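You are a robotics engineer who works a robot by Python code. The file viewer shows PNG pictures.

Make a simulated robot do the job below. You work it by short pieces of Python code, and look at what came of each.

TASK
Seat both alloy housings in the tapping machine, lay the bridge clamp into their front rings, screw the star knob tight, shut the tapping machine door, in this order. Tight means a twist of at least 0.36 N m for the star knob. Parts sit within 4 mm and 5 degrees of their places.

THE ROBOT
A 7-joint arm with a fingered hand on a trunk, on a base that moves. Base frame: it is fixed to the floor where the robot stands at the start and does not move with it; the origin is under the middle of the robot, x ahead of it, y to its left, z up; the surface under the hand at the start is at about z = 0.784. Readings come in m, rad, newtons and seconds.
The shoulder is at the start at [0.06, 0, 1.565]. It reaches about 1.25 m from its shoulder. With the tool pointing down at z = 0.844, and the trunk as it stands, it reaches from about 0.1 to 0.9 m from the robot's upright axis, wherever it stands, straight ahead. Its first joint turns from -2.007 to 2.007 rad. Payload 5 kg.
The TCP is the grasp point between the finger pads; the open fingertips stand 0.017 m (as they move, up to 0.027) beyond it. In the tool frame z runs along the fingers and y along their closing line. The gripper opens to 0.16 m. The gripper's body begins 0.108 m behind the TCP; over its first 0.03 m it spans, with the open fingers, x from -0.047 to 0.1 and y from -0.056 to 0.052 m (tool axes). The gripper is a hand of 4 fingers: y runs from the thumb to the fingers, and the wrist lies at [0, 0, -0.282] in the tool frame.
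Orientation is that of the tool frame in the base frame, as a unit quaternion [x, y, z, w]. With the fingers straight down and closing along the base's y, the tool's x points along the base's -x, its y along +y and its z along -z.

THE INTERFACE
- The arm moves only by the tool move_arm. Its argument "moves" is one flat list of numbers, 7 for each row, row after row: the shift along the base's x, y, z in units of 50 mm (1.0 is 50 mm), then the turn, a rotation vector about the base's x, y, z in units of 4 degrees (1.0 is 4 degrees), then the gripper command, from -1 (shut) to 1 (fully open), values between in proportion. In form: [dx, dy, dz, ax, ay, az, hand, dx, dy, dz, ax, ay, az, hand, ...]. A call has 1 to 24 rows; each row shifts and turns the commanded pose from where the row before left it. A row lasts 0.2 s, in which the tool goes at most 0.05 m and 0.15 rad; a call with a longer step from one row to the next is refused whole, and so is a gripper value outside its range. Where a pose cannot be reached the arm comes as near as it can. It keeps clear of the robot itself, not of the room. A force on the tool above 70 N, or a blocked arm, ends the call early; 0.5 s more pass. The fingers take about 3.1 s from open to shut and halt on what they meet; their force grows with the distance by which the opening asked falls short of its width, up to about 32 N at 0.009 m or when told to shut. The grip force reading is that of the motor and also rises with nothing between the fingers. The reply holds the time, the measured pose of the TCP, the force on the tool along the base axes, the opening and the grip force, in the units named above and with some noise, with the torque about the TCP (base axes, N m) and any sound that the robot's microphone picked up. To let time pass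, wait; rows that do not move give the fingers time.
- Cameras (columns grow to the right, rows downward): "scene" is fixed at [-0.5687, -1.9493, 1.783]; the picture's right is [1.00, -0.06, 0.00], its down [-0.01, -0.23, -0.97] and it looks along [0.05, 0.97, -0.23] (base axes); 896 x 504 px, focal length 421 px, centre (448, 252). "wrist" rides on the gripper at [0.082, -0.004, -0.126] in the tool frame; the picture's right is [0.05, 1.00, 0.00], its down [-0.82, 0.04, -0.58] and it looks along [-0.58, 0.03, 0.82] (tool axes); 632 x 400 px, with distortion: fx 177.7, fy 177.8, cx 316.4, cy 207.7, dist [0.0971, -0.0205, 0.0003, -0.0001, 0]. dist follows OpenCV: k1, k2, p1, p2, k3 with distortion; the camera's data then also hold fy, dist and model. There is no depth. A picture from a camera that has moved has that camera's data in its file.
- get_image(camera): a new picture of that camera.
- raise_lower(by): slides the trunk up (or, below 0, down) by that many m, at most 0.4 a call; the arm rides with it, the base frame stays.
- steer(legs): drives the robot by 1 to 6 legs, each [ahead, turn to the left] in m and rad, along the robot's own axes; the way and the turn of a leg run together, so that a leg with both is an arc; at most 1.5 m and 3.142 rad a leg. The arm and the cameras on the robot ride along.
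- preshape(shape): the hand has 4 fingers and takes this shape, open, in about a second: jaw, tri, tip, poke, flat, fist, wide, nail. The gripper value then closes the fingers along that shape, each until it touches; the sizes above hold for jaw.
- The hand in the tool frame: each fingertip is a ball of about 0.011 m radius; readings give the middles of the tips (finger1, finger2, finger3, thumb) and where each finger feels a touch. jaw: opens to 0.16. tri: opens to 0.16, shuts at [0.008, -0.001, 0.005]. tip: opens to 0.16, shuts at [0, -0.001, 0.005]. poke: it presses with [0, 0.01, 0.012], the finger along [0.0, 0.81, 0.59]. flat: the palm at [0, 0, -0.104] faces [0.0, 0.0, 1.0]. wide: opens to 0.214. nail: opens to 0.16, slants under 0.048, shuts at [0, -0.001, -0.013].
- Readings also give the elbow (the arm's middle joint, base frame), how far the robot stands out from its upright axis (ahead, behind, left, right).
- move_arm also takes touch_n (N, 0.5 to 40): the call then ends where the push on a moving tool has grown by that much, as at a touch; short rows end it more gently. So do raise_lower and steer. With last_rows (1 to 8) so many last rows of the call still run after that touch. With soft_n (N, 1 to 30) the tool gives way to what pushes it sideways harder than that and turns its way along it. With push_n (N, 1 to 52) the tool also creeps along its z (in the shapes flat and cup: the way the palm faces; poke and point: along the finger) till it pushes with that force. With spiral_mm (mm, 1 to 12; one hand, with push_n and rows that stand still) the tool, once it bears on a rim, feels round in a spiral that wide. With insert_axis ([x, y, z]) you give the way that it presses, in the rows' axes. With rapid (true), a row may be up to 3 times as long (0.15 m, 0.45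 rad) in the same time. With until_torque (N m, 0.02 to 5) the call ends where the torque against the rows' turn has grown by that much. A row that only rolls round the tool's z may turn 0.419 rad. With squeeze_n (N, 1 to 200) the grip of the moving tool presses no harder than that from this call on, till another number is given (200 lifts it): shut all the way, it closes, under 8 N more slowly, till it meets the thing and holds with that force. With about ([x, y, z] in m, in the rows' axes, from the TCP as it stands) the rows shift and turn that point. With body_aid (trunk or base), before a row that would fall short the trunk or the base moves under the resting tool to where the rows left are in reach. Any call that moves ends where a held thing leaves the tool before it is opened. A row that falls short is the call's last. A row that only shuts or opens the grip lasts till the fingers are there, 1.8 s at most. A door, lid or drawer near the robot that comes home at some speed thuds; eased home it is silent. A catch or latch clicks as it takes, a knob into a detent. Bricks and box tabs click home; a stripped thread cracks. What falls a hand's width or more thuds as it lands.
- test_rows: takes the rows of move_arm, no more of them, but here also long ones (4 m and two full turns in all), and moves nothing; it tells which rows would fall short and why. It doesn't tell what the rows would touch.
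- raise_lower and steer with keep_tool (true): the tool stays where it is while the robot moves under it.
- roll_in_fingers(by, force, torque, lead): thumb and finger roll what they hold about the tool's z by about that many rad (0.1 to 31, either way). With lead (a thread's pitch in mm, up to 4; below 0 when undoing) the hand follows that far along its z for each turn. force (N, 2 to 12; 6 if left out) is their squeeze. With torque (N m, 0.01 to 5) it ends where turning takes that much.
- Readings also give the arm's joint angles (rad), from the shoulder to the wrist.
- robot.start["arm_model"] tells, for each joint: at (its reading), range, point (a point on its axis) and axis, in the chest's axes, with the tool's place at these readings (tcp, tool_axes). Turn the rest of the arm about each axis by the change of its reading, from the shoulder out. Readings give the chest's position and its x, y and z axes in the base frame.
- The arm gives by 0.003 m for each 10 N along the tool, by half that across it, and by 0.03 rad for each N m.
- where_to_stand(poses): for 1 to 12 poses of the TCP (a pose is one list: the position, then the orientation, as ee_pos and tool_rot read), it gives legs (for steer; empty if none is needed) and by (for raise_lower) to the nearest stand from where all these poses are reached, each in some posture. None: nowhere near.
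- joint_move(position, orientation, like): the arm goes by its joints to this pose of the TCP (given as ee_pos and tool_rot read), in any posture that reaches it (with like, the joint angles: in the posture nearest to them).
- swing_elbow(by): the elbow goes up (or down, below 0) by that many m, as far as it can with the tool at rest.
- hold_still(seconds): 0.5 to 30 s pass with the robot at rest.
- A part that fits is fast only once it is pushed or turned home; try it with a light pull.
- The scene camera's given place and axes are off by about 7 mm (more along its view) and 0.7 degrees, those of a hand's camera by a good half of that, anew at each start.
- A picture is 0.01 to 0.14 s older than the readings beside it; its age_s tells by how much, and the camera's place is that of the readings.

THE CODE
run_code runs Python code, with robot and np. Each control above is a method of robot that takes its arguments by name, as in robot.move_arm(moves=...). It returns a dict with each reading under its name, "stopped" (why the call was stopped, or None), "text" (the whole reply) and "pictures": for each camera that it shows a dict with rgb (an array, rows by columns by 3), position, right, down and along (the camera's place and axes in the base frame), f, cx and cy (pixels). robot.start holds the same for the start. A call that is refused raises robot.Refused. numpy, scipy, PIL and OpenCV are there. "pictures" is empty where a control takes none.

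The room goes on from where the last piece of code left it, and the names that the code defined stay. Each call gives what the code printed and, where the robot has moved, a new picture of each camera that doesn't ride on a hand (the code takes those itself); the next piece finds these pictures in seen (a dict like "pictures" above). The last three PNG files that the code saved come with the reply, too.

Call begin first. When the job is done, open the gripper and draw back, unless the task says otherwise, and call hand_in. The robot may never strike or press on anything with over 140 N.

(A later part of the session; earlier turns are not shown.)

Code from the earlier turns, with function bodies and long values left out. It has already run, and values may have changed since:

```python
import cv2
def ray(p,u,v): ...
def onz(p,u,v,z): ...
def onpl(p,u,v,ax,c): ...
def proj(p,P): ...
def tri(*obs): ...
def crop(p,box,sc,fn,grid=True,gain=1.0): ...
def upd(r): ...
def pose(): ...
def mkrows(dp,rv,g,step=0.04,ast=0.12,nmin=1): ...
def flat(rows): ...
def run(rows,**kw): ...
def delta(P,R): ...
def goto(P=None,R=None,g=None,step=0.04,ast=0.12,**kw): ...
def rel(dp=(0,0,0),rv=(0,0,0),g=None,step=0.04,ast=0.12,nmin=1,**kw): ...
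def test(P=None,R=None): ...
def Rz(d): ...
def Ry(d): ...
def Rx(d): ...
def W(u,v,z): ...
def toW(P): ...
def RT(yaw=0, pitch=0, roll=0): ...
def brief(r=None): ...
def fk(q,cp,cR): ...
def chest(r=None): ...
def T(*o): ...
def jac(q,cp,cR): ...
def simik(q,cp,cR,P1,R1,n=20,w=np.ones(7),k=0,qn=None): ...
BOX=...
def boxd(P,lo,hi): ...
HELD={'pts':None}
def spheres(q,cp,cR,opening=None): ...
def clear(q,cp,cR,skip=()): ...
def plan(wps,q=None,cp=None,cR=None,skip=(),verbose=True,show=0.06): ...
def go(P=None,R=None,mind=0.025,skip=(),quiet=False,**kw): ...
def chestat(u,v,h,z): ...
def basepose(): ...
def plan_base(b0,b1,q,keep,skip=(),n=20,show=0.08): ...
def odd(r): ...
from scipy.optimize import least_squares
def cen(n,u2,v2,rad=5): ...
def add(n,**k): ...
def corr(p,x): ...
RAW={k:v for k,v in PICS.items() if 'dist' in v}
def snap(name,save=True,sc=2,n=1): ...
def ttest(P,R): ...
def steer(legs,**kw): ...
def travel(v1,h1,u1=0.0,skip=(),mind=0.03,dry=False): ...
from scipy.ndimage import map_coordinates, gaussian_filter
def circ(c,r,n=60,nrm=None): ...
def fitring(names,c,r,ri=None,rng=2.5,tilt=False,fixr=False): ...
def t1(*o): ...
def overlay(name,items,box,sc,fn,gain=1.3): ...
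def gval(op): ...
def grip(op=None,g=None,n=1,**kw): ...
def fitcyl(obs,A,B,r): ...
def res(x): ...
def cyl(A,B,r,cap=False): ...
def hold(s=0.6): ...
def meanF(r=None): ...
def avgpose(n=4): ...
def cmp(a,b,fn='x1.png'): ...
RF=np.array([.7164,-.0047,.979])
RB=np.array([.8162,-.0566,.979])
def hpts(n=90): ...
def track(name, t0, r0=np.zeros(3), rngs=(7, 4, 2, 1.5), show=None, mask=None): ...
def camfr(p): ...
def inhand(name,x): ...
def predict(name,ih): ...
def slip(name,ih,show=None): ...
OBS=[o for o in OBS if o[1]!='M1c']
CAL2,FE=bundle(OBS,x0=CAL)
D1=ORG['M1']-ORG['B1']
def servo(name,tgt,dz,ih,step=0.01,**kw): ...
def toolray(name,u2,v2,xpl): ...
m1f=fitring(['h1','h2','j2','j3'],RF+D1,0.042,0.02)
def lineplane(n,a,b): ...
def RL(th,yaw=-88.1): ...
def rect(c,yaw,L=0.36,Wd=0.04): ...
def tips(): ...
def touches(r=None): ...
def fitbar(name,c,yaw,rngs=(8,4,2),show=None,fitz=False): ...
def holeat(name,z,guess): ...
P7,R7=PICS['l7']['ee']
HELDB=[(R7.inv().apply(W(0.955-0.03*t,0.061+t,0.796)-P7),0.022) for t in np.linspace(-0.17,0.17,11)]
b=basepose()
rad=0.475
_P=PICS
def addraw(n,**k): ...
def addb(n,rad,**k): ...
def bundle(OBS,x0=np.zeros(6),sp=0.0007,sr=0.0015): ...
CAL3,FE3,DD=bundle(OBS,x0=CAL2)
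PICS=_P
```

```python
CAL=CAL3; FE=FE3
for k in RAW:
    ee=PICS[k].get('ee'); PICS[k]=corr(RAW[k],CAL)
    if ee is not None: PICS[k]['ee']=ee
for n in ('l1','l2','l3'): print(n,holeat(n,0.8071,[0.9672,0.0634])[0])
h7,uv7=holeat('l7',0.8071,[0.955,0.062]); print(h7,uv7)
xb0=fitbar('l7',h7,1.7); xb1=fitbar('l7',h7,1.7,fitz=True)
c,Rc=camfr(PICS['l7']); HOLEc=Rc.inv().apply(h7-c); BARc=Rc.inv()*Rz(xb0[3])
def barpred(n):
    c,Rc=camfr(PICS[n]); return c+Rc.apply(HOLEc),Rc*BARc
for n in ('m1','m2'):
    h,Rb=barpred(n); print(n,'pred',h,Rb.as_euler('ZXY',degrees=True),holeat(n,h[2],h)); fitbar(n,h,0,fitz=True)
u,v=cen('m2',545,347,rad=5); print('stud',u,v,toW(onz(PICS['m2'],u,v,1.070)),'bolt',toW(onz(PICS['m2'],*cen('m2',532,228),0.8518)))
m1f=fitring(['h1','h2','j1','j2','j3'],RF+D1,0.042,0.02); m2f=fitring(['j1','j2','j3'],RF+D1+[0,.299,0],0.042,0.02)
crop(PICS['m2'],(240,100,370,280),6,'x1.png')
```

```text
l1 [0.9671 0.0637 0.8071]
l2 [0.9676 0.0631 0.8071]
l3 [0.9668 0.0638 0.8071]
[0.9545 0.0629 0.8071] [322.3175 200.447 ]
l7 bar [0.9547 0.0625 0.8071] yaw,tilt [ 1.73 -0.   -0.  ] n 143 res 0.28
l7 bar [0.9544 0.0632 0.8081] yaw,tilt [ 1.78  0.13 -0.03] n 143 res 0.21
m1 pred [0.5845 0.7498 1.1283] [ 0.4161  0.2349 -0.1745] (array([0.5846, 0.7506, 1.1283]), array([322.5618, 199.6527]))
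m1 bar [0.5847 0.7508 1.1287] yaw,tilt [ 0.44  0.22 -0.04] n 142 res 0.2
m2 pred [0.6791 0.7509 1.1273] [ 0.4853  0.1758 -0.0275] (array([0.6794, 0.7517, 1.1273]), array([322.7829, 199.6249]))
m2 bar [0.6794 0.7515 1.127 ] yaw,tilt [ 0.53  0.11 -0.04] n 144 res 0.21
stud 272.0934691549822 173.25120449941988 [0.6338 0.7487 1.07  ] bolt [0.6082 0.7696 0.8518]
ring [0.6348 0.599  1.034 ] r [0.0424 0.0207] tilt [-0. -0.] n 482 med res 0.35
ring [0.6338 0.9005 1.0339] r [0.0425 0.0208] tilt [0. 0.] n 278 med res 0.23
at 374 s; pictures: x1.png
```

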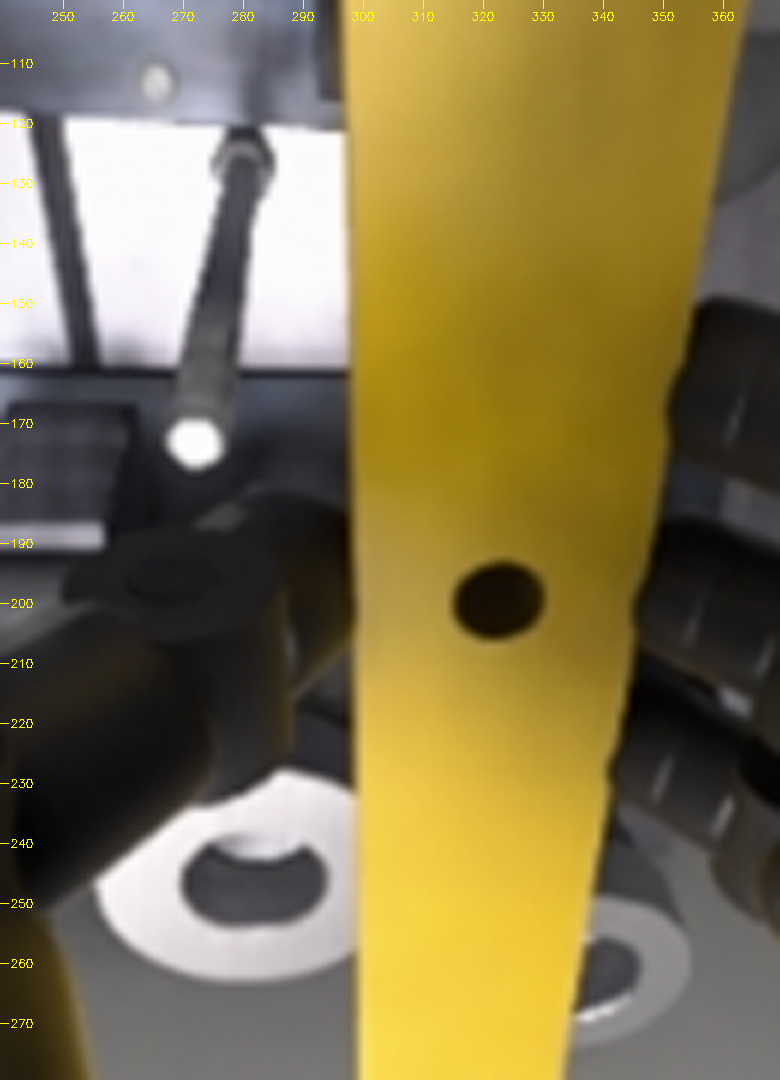

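```python
rel(W(-0.002,-0.0028,-0.02),[0,0,np.radians(-0.3)],step=0.008); snap('m3',n=3,save=False)
h,Rb=barpred('m3'); xb=fitbar('m3',h,0,fitz=True)
uv=proj(PICS['m3'],W(*FE['stud']))[0]; u,v=cen('m3',uv[0]*2+.5,uv[1]*2+.5,rad=6); sp=toW(onz(PICS['m3'],u,v,1.070)); print(uv,u,v,sp)
crop(PICS['m3'],(240,130,370,230),6,'x1.png')
d=sp[:2]-xb[:2]; print(d)
rel(W(d[0],d[1],0),step=0.008); brief()
snap('m4',n=2,save=False); h,Rb=barpred('m4'); xb=fitbar('m4',h,0,fitz=True)
```

```text
m3 bar [0.6762 0.7488 1.1065] yaw,tilt [ 0.19 -0.22 -0.05] n 144 res 0.21
[273.2117 179.2748] 273.21169357623194 179.27481870086638 [0.6336 0.7494 1.07  ]
[-0.0426  0.0005]
t 376.3 uvz [0.636  0.7488 1.1042] ypr [-90.17   0.21   6.78] F [ 0.2 -0.5 -8.7] M [-0.02 -0.05  0.  ] op 0.0356 gf 31.8 stop None
   J [-0.187, 0.19, -0.527, 1.641, 0.063, 1.222, 0.255] elbow [0.1591 0.6365 1.4493] base [0.0016 0.5229] 34.45 chest z 0.9657
m4 bar [0.6364 0.7513 1.1065] yaw,tilt [ 0.11 -0.18 -0.07] n 143 res 0.21
at 376 s; pictures: scene, x1.png
```

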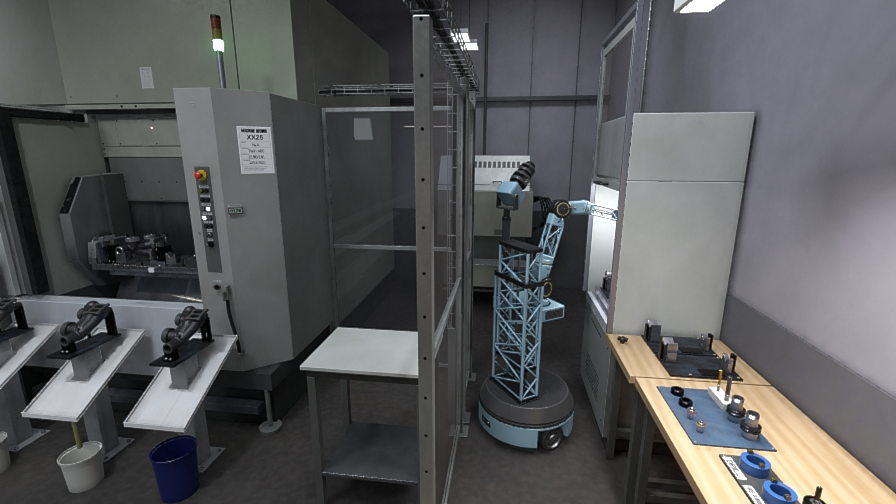

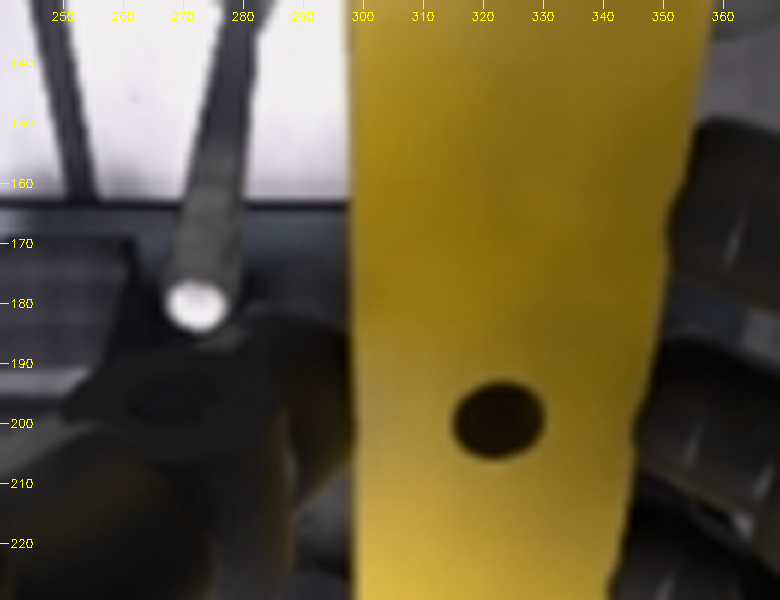

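```python
def fitring2(n,c,r,ri,rngs=(4,2,1.2)):
    p=PICS[n]; g=gaussian_filter(p['rgb'].astype(float),(0.5,0.5,0)); x=np.array(c[:2]); im=p['rgb'].astype(float); yel=cv2.dilate((((im[...,0]+im[...,1])/2-im[...,2])>40).astype(np.uint8),np.ones((7,7)))
    for rg in rngs:
        D=[]
        for k,rr in enumerate((r,ri)):
            uv=proj(p,circ([*x,c[2]],rr,90)); t=np.roll(uv,-1,0)-np.roll(uv,1,0); nn=np.c_[t[:,1],-t[:,0]]; nn/=np.linalg.norm(nn,axis=1)[:,None]; s=np.arange(-rg-.5,rg+.51,0.1)
            for i in range(90):
                if not(6<uv[i,0]<625 and 6<uv[i,1]<390) or yel[int(uv[i,1]),int(uv[i,0])]: continue
                q=uv[i]+s[:,None]*nn[i]; pr=map_coordinates(g[...,1],[q[:,1],q[:,0]],order=1); gr=np.abs(pr[10:]-pr[:-10]); j=gr.argmax()
                if gr[j]>8 and 0<j<len(gr)-1: D.append((k,i,q[j+5],nn[i]))
        def res(x):
            C=[proj(p,circ([*x,c[2]],rr,90)) for rr in (r,ri)]; return np.array([(C[k][i]-q)@nn for k,i,q,nn in D])
        s=least_squares(res,x,loss='cauchy',f_scale=0.3,x_scale=1e-3); x=s.x
    print(n,x,len(D),np.round(np.median(np.abs(s.fun)),2)); return x
m2b=fitring(['j1','j2','j3'],RB+D1+[0,.299,0],0.036,0.02)
for n in ('m1','m2','m3','m4'): fitring2(n,m2b[:3],m2b[3],m2b[4])
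for n in ('m2','m3','m4'): fitring2(n,m1f[:3],m1f[3],m1f[4])
overlay('m4',[('c',m1f[:3],.042),('c',m2b[:3],m2b[3]),('c',m2f[:3],.042)],(0,0,632,400),2,'x1.png')
```

```text
ring [0.7338 0.8477 1.0331] r [0.0372 0.0199] tilt [0. 0.] n 219 med res 0.2
m1 [0.736  0.8479] 131 0.24
m2 [0.7344 0.8472] 69 0.24
m3 [0.7328 0.8463] 57 0.2
m4 [0.7359 0.8485] 109 0.2
m2 [0.6342 0.5963] 119 0.2
m3 [0.6332 0.5968] 133 0.2
m4 [0.6355 0.5988] 30 0.12
at 376 s; pictures: x1.png
```

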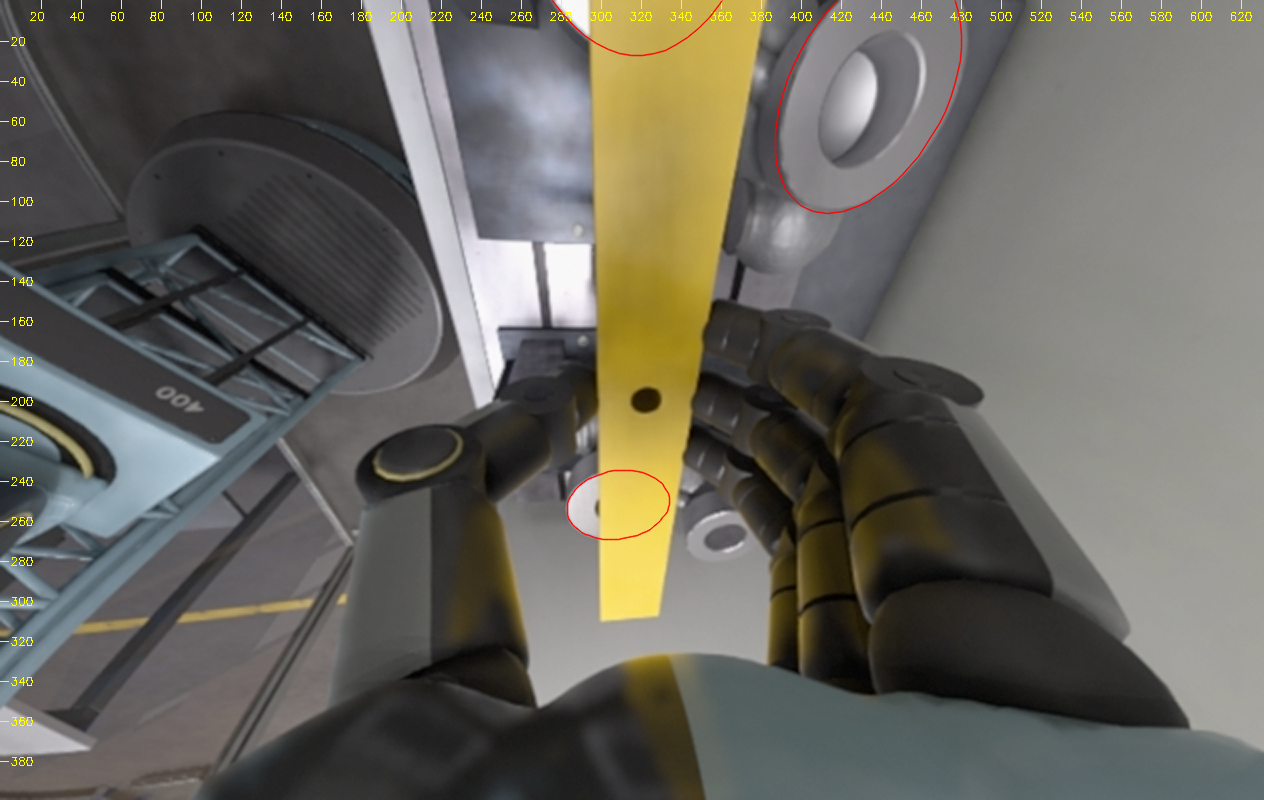

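```python
rel(W(-0.001,-0.0012,0))
r=rel((0,0,-0.012),step=0.004,touch_n=4)
r=rel((0,0,-0.047),step=0.002,touch_n=4); brief()
r=hold(0.6); print(meanF(),toW(r['moment']))
snap('m5',n=2); h,Rb=barpred('m5'); xb=fitbar('m5',h,0,fitz=True)
```

```text
STOPPED: stopped in row 16: the force on the tool changed by as much as was asked; the commanded pose now lies on the row's line, as far along as the tool got
t 381.6 uvz [0.6339 0.7487 1.0636] ypr [-90.17   0.14   6.69] F [ 0.6  2.6 -8. ] M [ 0.06 -0.05 -0.02] op 0.0356 gf 32.2 stop stopped in row 16: the force on the tool changed by as much as was asked; the commanded pose now lies on the row's line, as far along as the tool got
   J [-0.18, 0.202, -0.52, 1.716, 0.073, 1.138, 0.248] elbow [0.162  0.6373 1.4457] base [0.0016 0.5229] 34.45 chest z 0.9657
[ 0.5614  3.0083 -7.52  ] [ 0.051 -0.     0.02 ]
m5 bar [0.6335 0.749  1.0654] yaw,tilt [ 0.15  0.21 -0.04] n 144 res 0.27
at 382 s; pictures: scene, m5.png
```

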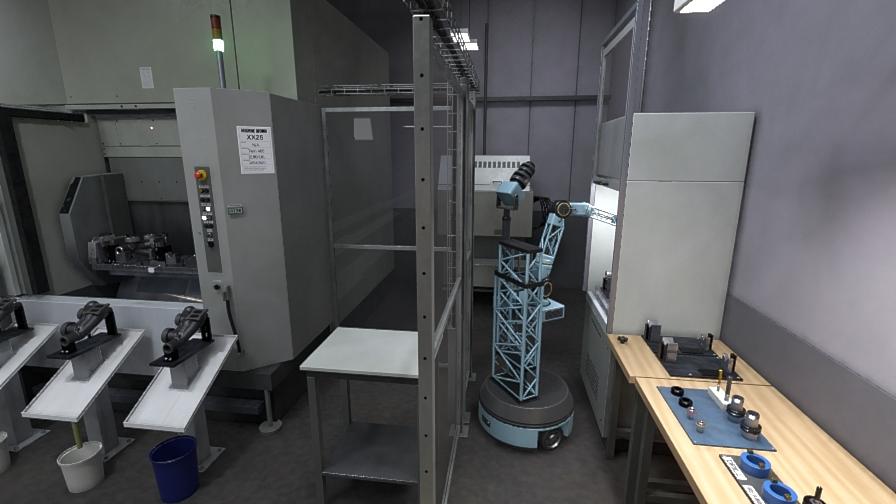

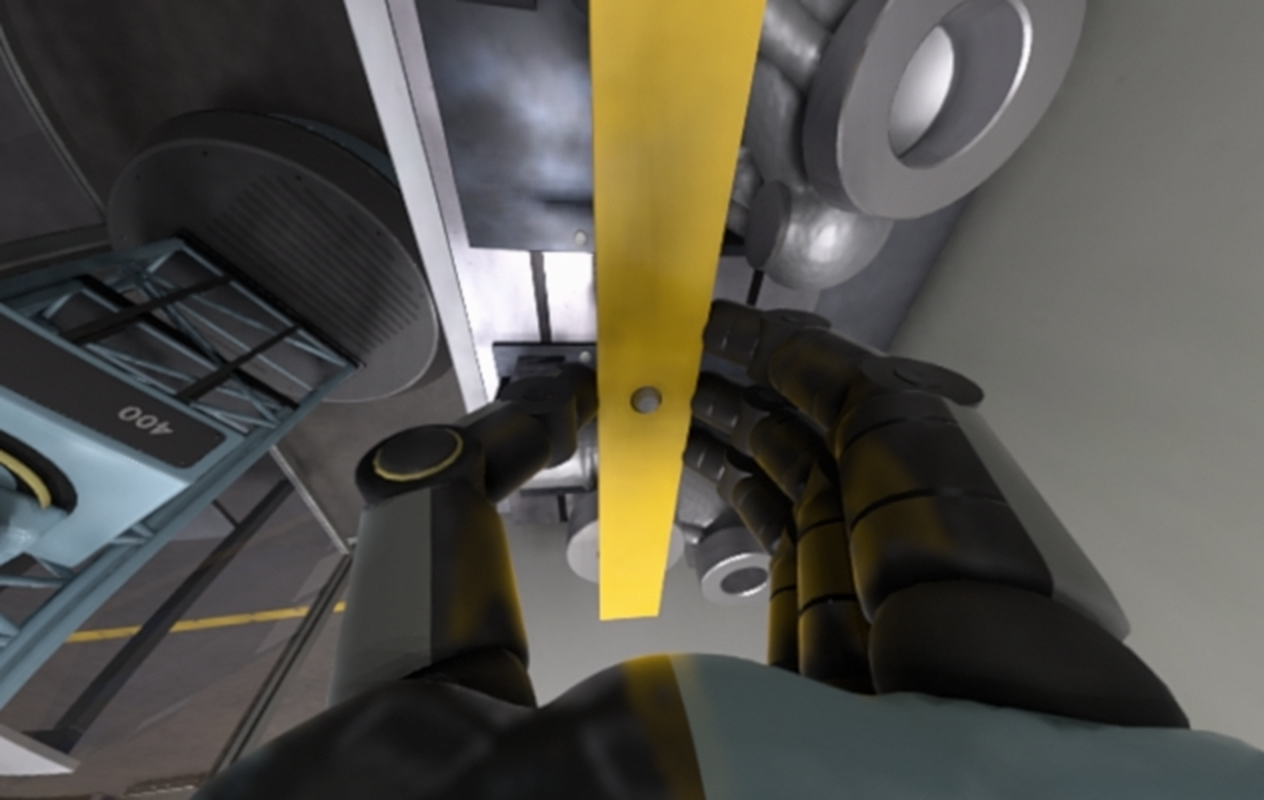

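```python
rel(W(0.0002,0.0008,0))
r=rel((0,0,-0.018),step=0.001,touch_n=5); brief()
r=hold(0.6); print(meanF(),toW(r['moment']))
snap('m6',n=2); h,Rb=barpred('m6'); xb=fitbar('m6',h,0,fitz=True)
```

```text
STOPPED: stopped in row 13: the force on the tool changed by as much as was asked; the commanded pose now lies on the row's line, as far along as the tool got
t 385.7 uvz [0.6349 0.7481 1.0549] ypr [-90.16  -0.02   6.68] F [-1.6  0.5 -6.2] M [0.01 0.04 0.01] op 0.0356 gf 31.8 stop stopped in row 13: the force on the tool changed by as much as was asked; the commanded pose now lies on the row's line, as far along as the tool got
   J [-0.178, 0.209, -0.517, 1.726, 0.077, 1.122, 0.246] elbow [0.1632 0.6393 1.4449] base [0.0016 0.5229] 34.45 chest z 0.9656
[-2.0396  0.3063 -6.6   ] [ 0.0255  0.0765 -0.01  ]
m6 bar [0.6342 0.7486 1.057 ] yaw,tilt [-0.   -0.09 -0.03] n 134 res 0.2
at 386 s; pictures: scene, m6.png
```

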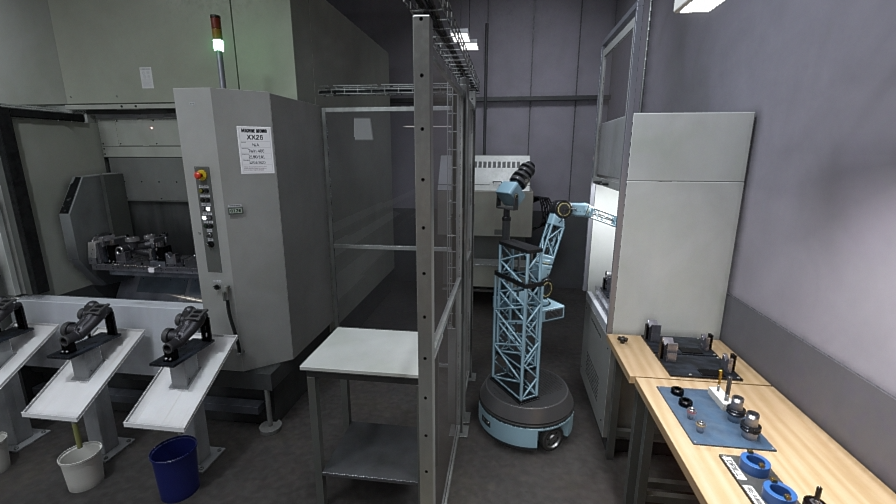

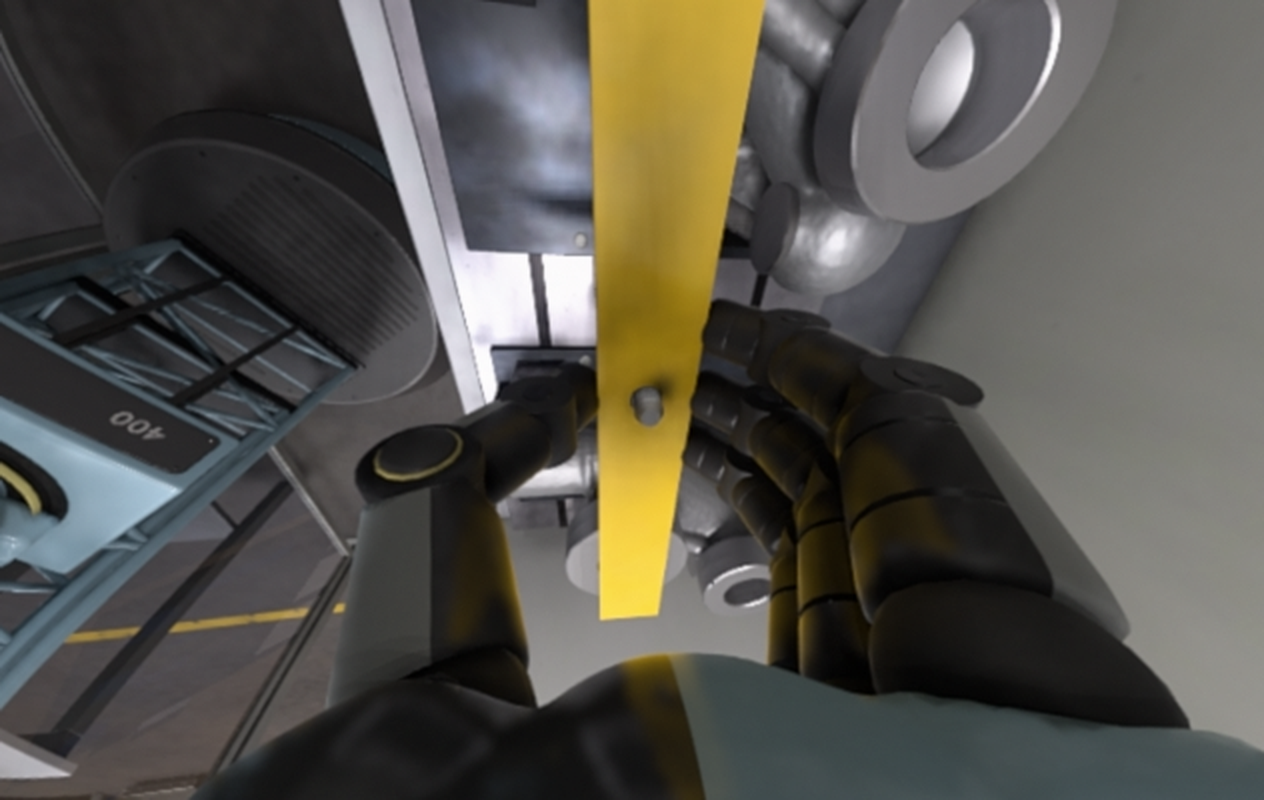

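```python
F=meanF(); tot=0
for i in range(9):
    d=np.clip(F[:2]*0.0002,-.0005,.0005)
    r=rel(W(d[0],d[1],-0.001)); tot+=1; r=hold(0.5); F=meanF(); print(tot,toW(r['ee_pos']),F,toW(r['moment']))
    if F[2]>2: break
snap('m7',n=2); h,Rb=barpred('m7'); xb=fitbar('m7',h,0,fitz=True)
```

```text
1 [0.6346 0.7476 1.0547] [ 1.0767  0.0214 -3.76  ] [-0.0117  0.1098  0.    ]
2 [0.6347 0.7477 1.0546] [ 0.1333 -0.4119 -2.68  ] [0.0255 0.0765 0.    ]
3 [0.6347 0.7477 1.0544] [ 0.0548 -0.6825 -0.56  ] [ 0.0392  0.1098 -0.02  ]
4 [0.6344 0.748  1.052 ] [ 0.2019 -0.6021  2.32  ] [0.0196 0.2079 0.01  ]
m7 bar [0.634  0.7507 1.0554] yaw,tilt [ 0.13  0.14 -0.01] n 133 res 0.21
at 390 s; pictures: scene, m7.png
```

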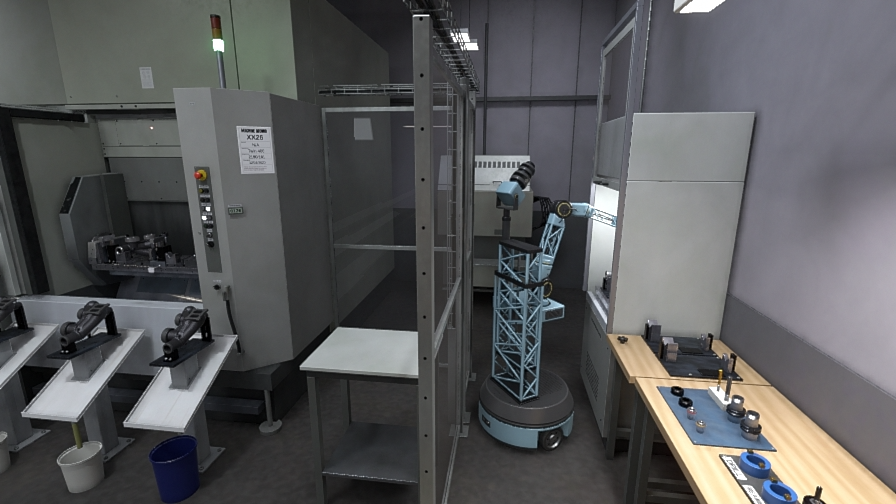

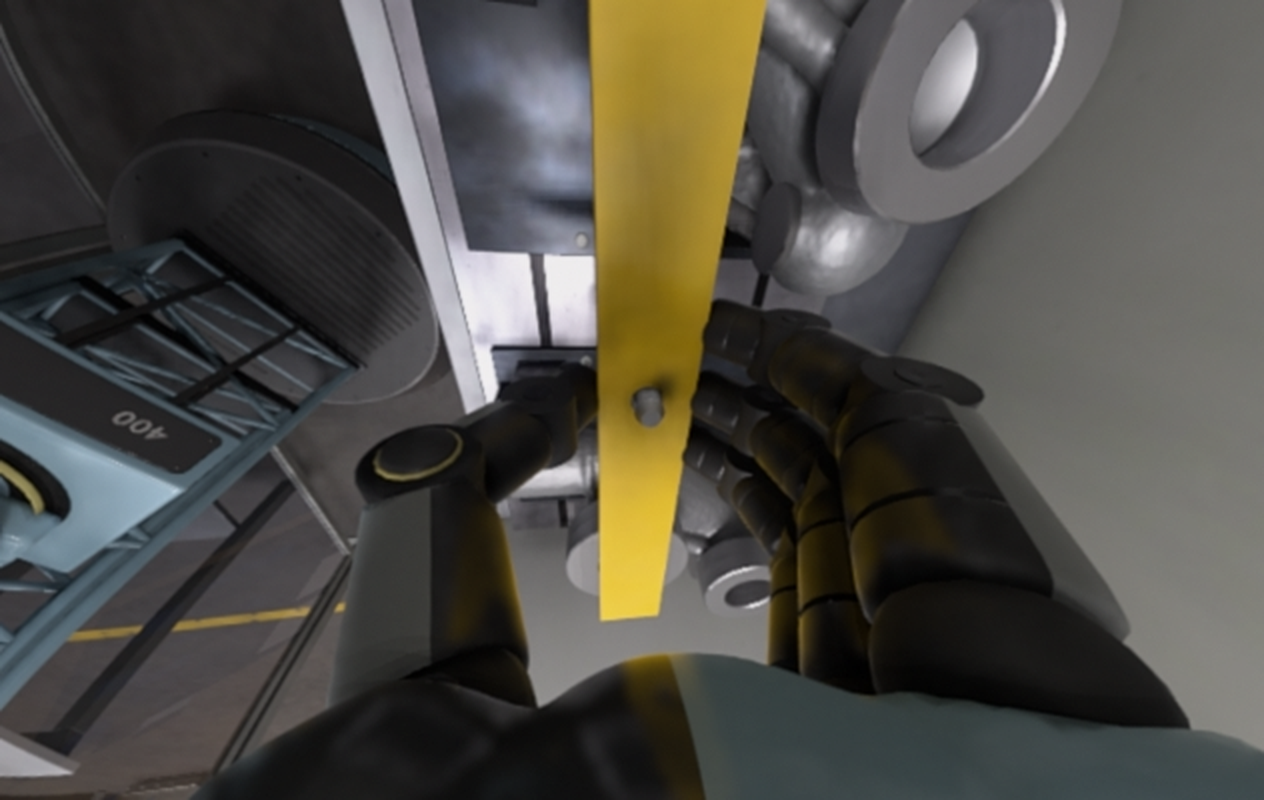

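```python
rel((0,0,0.001))
grip(0.05,n=2); grip(0.07,n=1); HELD['pts']=None
snap('m8',n=2,save=False); h,Rb=barpred('m8'); xb=fitbar('m8',h,0,fitz=True)
rel((0,0,0.06),step=0.01,touch_n=4)
BOX['bar']=([0.612,0.568,1.03],[0.656,0.932,1.058])
go(W(0.52,0.75,1.12),RT(-30,5),quiet=True,mind=0.015)
grip(0.16)
plan([(W(0.50,0.72,1.10),RT(0,15)),(W(0.53,0.70,1.09),RT(0,45))]); ttest(W(0.53,0.70,1.09),RT(0,45))
```

```text
>> ['mean force: [0.02, -0.24, -0.82]', "joints allow a turn about the tool's z of: [2.443, -3.316]"]
   >> ['mean force: [0.21, 0.16, 0.26]', "joints allow a turn about the tool's z of: [2.443, -3.316]"]
m8 bar [0.6352 0.7501 1.0563] yaw,tilt [ 0.09 -0.04  0.01] n 134 res 0.22
   >> ['mean force: [-0.12, 0.12, -0.06]', "joints allow a turn about the tool's z of: [3.491, -2.269]"]
 plan [0.5  0.72 1.1 ] q [-0.26 -0.19 -0.38  2.04 -0.22  1.05 -1.02] elb [0.03 0.51 1.46] err 0.000 lim 0.13 {('fing', 'mh2'): 0.05, ('thumb', 'mh1'): 0.051, ('fing', 'bar'): 0.052}
 plan [0.53 0.7  1.09] q [-0.05 -0.31 -0.14  2.35 -0.82  0.54 -0.48] elb [-0.04  0.48  1.45] err 0.007 lim 0.00 {('fing', 'mh2'): 0.011, ('thumb', 'mh1'): 0.029, ('fing', 'bar'): 0.057}
18 rows: would fall short: row 11, 12, 13, 14, 15, 17, 18 (row 11: the arm would meet the robot's body; short by 0.004 m and 0.052 rad; another posture of the arm reaches the last pose; with body_aid the robot looks for a place from which the rows are in reach)
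at 400 s; pictures: scene
```

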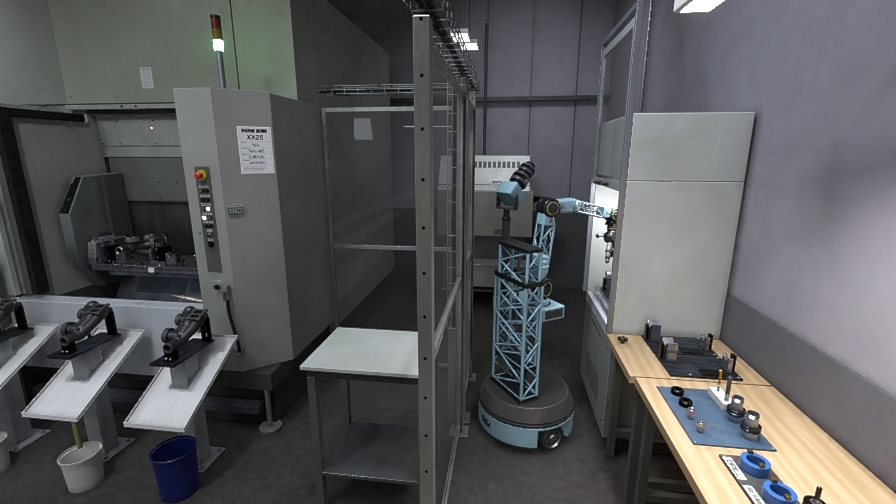

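```python
BOX['mh1']=([0.53,0.45,0.85],[0.82,0.665,0.995]); BOX['mh2']=([0.53,0.765,0.85],[0.82,0.965,0.995])
BOX['r1']=([0.59,0.51,0.99],[0.775,0.643,1.036]); BOX['r2']=([0.59,0.81,0.99],[0.775,0.943,1.036])
go(W(0.55,0.88,1.11),RT(0,15),quiet=True)
ttest(W(0.555,0.89,1.075),RT(0,45))
go(W(0.555,0.89,1.075),RT(0,45),mind=0.012); snap('n1',n=4)
crop(PICS['n1'],(230,150,400,260),7,'x1.png')
```

```text
11 rows: every row is in reach

t 403.3 uvz [0.5535 0.8881 1.0744] ypr [-0.46 45.09  0.78] F [ 0.2 -0.2 -0.8] M [ 0.05 -0.02  0.  ] op 0.1588 gf 0.1 stop None
   J [-0.401, -0.031, -0.173, 2.128, -0.96, 0.689, -0.084] elbow [0.0704 0.5751 1.4672] base [0.0016 0.5229] 34.45 chest z 0.9657
at 403 s; pictures: scene, n1.png, x1.png
```

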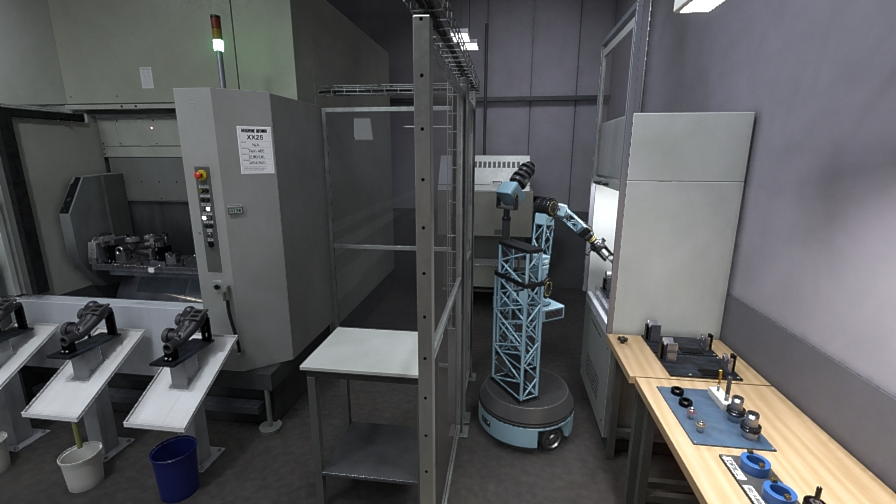

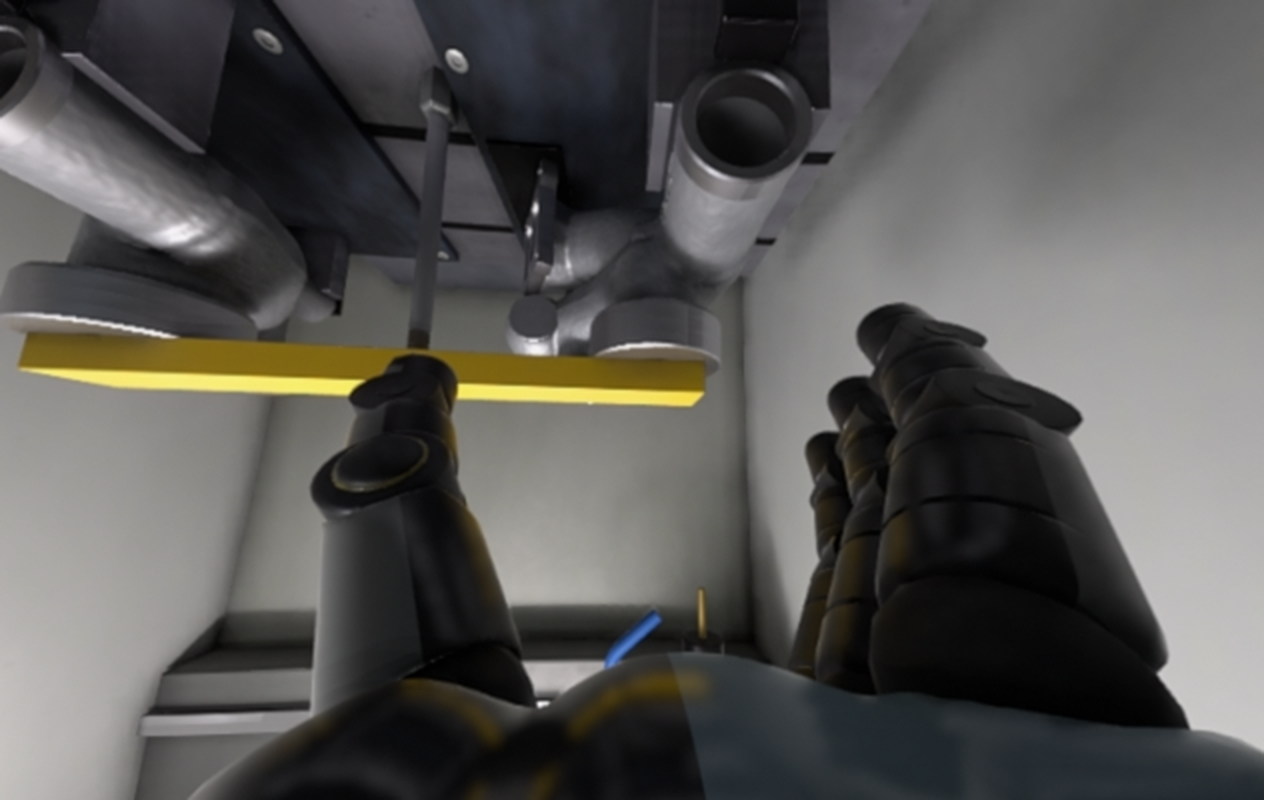

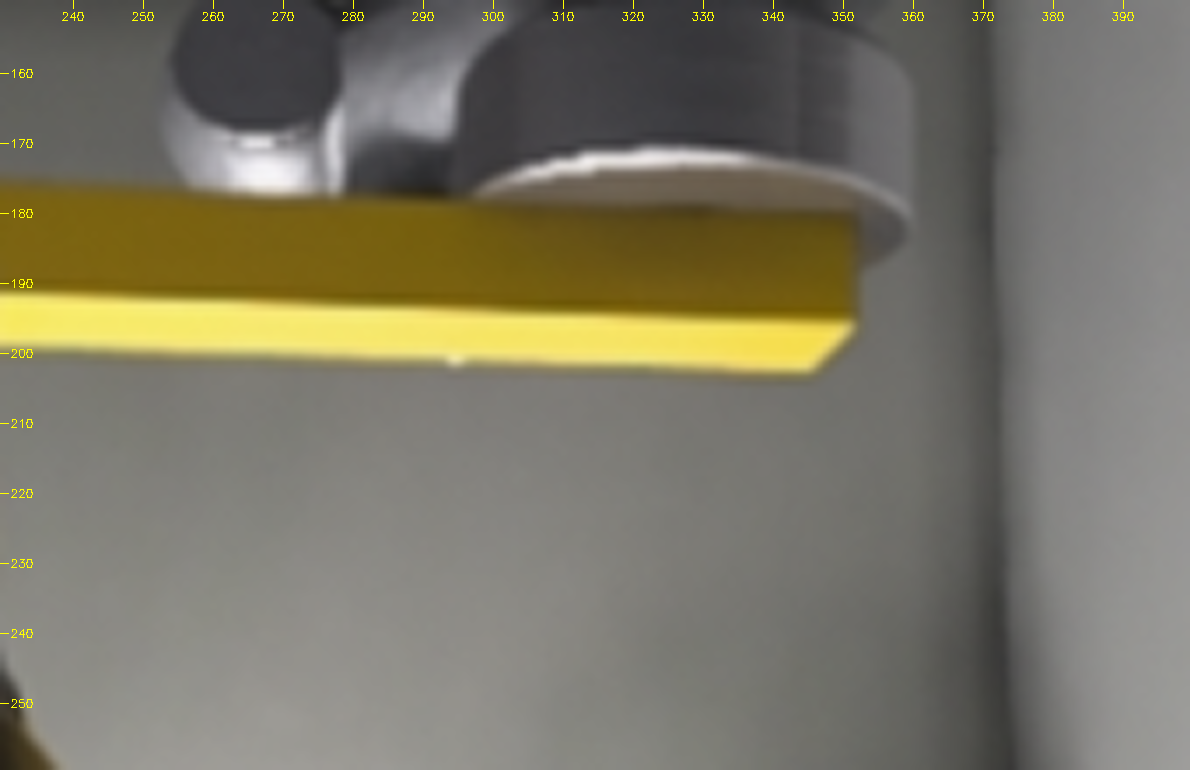

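```python
def atu(n,u,v,U):
    o,d=ray(PICS[n],u,v); o=toW(o); d=toW(d); return o+d*(U-o[0])/d[0]
print('bar bottom',atu('n1',326,179.3,0.614),'top',atu('n1',326,194.6,0.614),'ring near edge',atu('n1',326,172.6,0.634-0.0412),'ring side',atu('n1',359.5,183,0.634))
print('right: bar bottom',atu('n1',45,167.5,0.614),'top',atu('n1',45,184.7,0.614))
overlay('n1',[('c',[.634,.9,1.036],.0415),('c',[.634,.6,1.036],.0415),('c',[.634,.9,1.036],.02),('l',rect([.634,.75,1.036],0.1)),('l',rect([.634,.75,1.055],0.1))],(0,120,380,220),4,'x1.png')
crop(PICS['n1'],(0,120,150,210),8,'x2.png',gain=1.3)
```

```text
bar bottom [0.614  0.8969 1.0356] top [0.614  0.8973 1.0545] ring near edge [0.5928 0.895  1.0351] ring side [0.634  0.9431 1.0324]
right: bar bottom [0.614  0.6037 1.0374] top [0.614  0.6079 1.0556]
at 403 s; pictures: x1.png, x2.png
```

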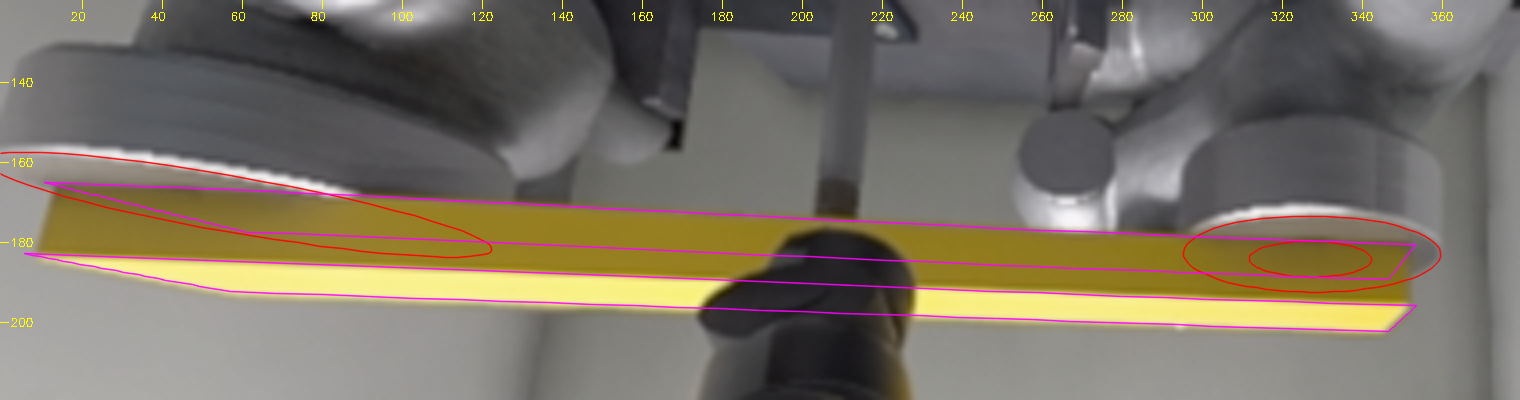

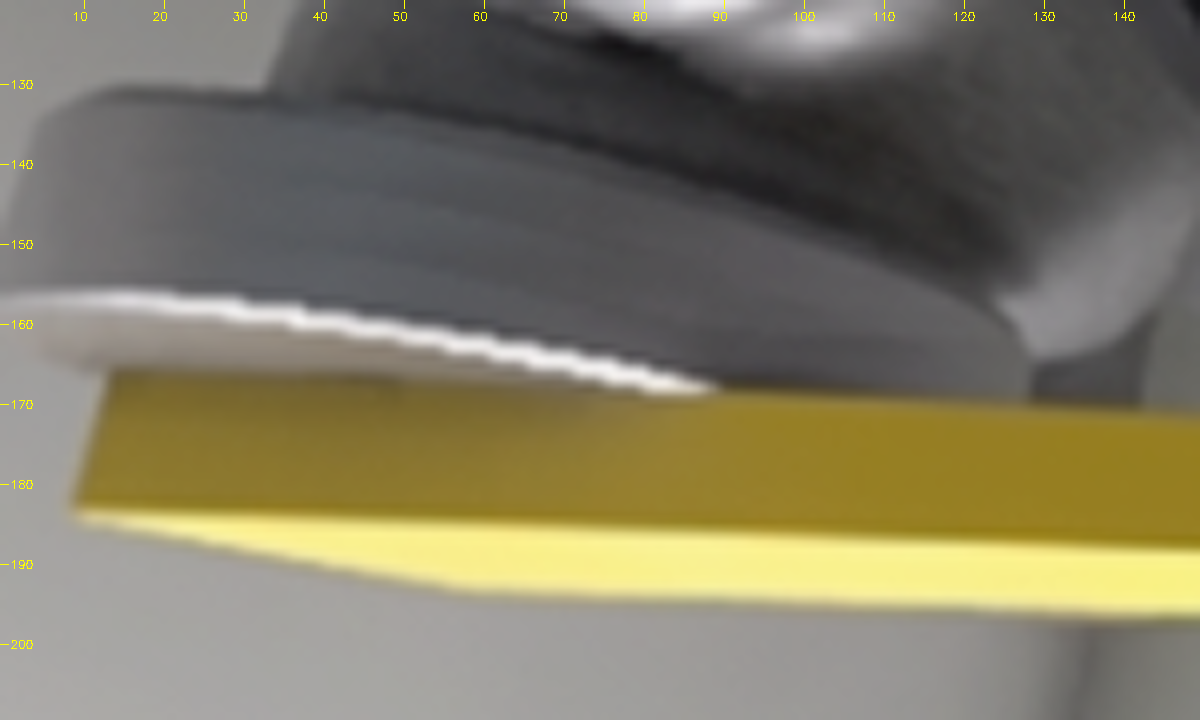

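```python
go(W(0.52,0.85,1.11),RT(0,15),quiet=True,mind=0.012)
go(W(0.40,0.80,1.10),RT(20,0))
travel(-0.15,25)
go(W(0.49,0.14,1.0),RT(20,0),quiet=True)
go(W(0.48,0.17,0.92),RT(10,0),mind=0.02); snap('o1',n=3)
go(W(0.47,0.16,0.90),RT(85,0),mind=0.02); snap('o2',n=3);
```

```text
t 405.9 uvz [0.3991 0.7977 1.1005] ypr [19.79 -0.43  0.38] F [0.6 0.4 0.2] M [-0.04  0.04 -0.01] op 0.1588 gf 0.1 stop None
   J [-0.396, -0.161, -0.347, 1.997, -0.049, 1.3, -1.253] elbow [0.0424 0.5149 1.4654] base [0.0016 0.5229] 34.45 chest z 0.9651
 base [ 0.    0.52 89.87  0.97] tcp [0.001 1.005 1.099] q [-0.4  -0.16 -0.35  2.   -0.05  1.3  -1.25] elb [0.03 0.55 1.46] {}
 base [ 0.   -0.15 89.87  0.97] tcp [-0.001  0.332  1.099] q [-0.4  -0.16 -0.35  2.   -0.05  1.3  -1.25] elb [ 0.03 -0.12  1.46] {}
 base [ 0.   -0.15 25.    0.97] tcp [0.436 0.055 1.099] q [-0.4  -0.16 -0.35  2.   -0.05  1.3  -1.25] elb [ 0.04 -0.16  1.46] {('fing', 'mR'): 0.064, ('wrist', 'mR'): 0.075, ('hand', 'mR'): 0.08}
t 415.8 uvz [0.4309 0.0616 1.0986] ypr [10.73 -0.57  0.23] F [ 0.   0.8 -0.9] M [-0.01  0.02 -0.02] op 0.1588 gf 0.1 stop None
   J [-0.396, -0.155, -0.346, 1.993, -0.047, 1.302, -1.251] elbow [ 0.0342 -0.1589  1.4661] base [-0.0038 -0.1504] 25.05 chest z 0.966
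t 418.1 uvz [0.4795 0.1695 0.9216] ypr [9.58 0.23 0.12] F [-0.1 -0.  -0.4] M [-0.    0.02 -0.01] op 0.1588 gf 0.0 stop None
   J [-0.433, 0.182, -0.309, 2.054, 0.07, 0.911, -1.211] elbow [ 0.1436 -0.0293  1.4473] base [-0.0038 -0.1504] 25.17 chest z 0.9661
t 421.2 uvz [0.471  0.1625 0.8988] ypr [85.2   0.02 -0.16] F [-0.2 -0.1  0.3] M [0.02 0.06 0.  ] op 0.1588 gf 0.1 stop None
   J [-0.262, 0.178, -0.124, 2.107, 0.028, 0.855, -2.494] elbow [ 0.1536 -0.0407  1.4497] base [-0.0038 -0.1504] 25.17 chest z 0.9661
at 421 s; pictures: scene, o1.png, o2.png
```

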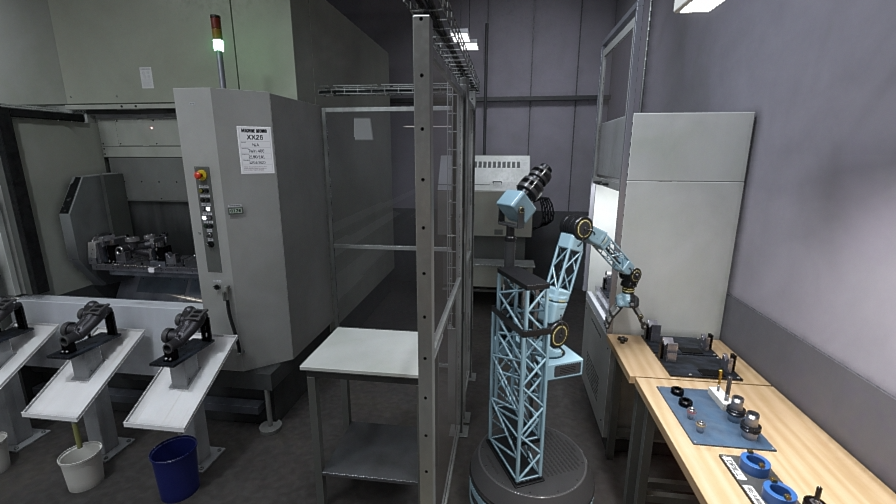

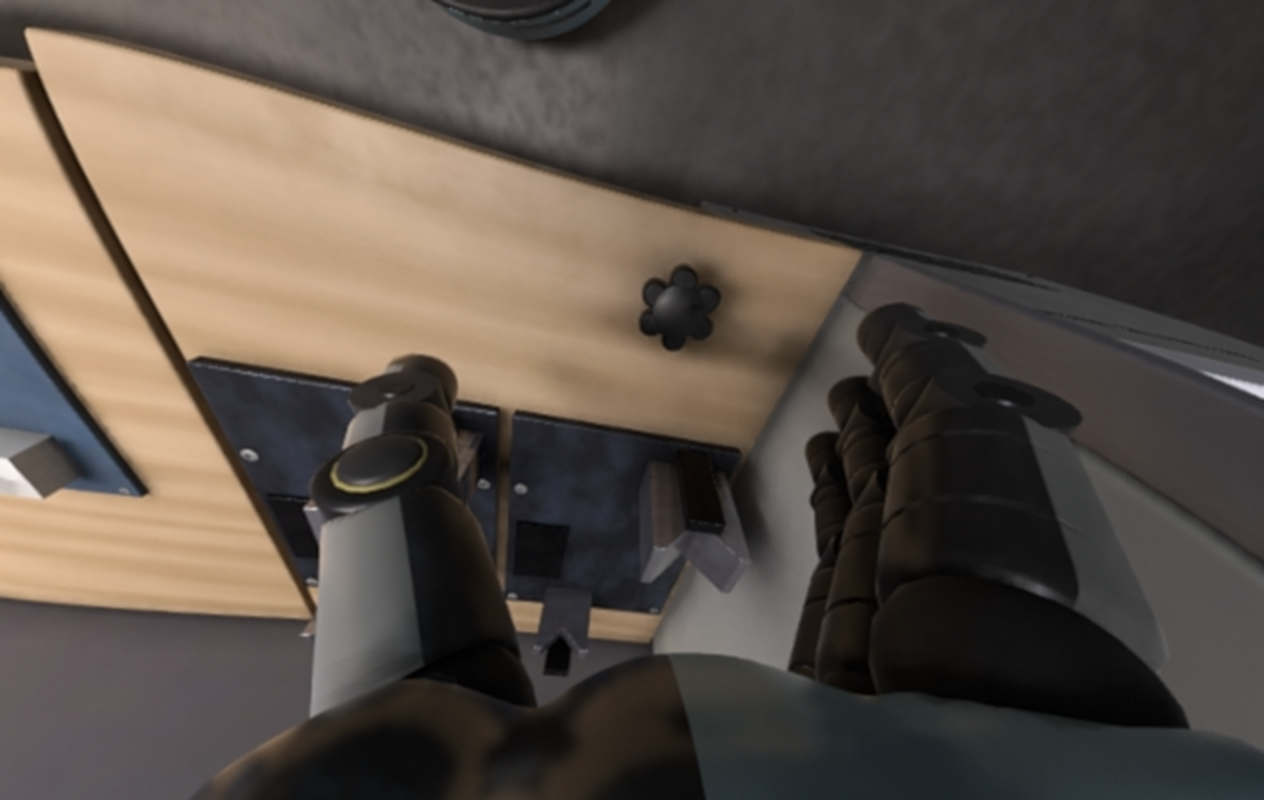

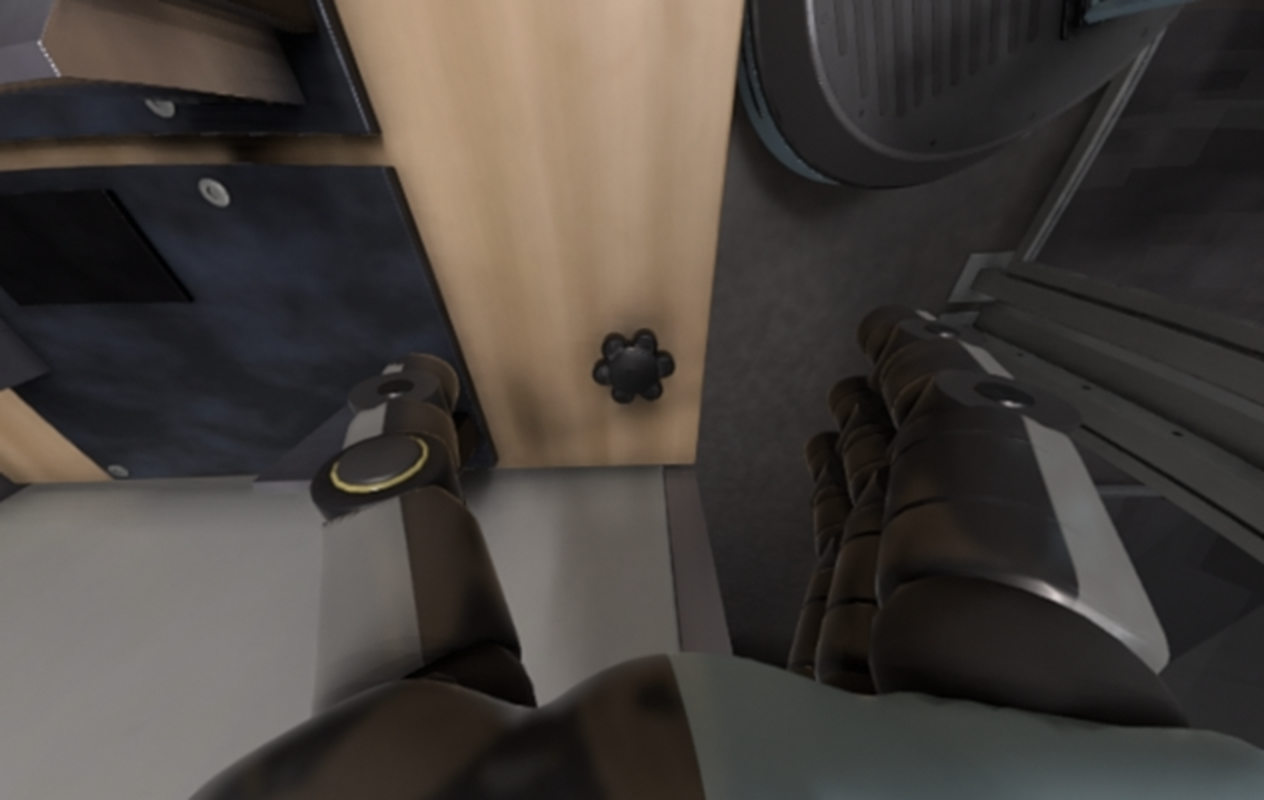

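```python
plan([(W(0.475,0.18,0.86),RT(80,42))],skip=('knob',)); ttest(W(0.475,0.18,0.86),RT(80,42))
```

```text
plan [0.475 0.18  0.86 ] q [ 0.8   0.26  0.7   2.41  1.28  0.5  -3.  ] elb [ 0.21 -0.15  1.44] err 0.001 lim 0.00 {('thumb', 'bench'): 0.016, ('thumb', 'nestsB'): 0.018, ('fing', 'mR'): 0.039}
15 rows: every row is in reach
at 421 s; pictures: scene
```

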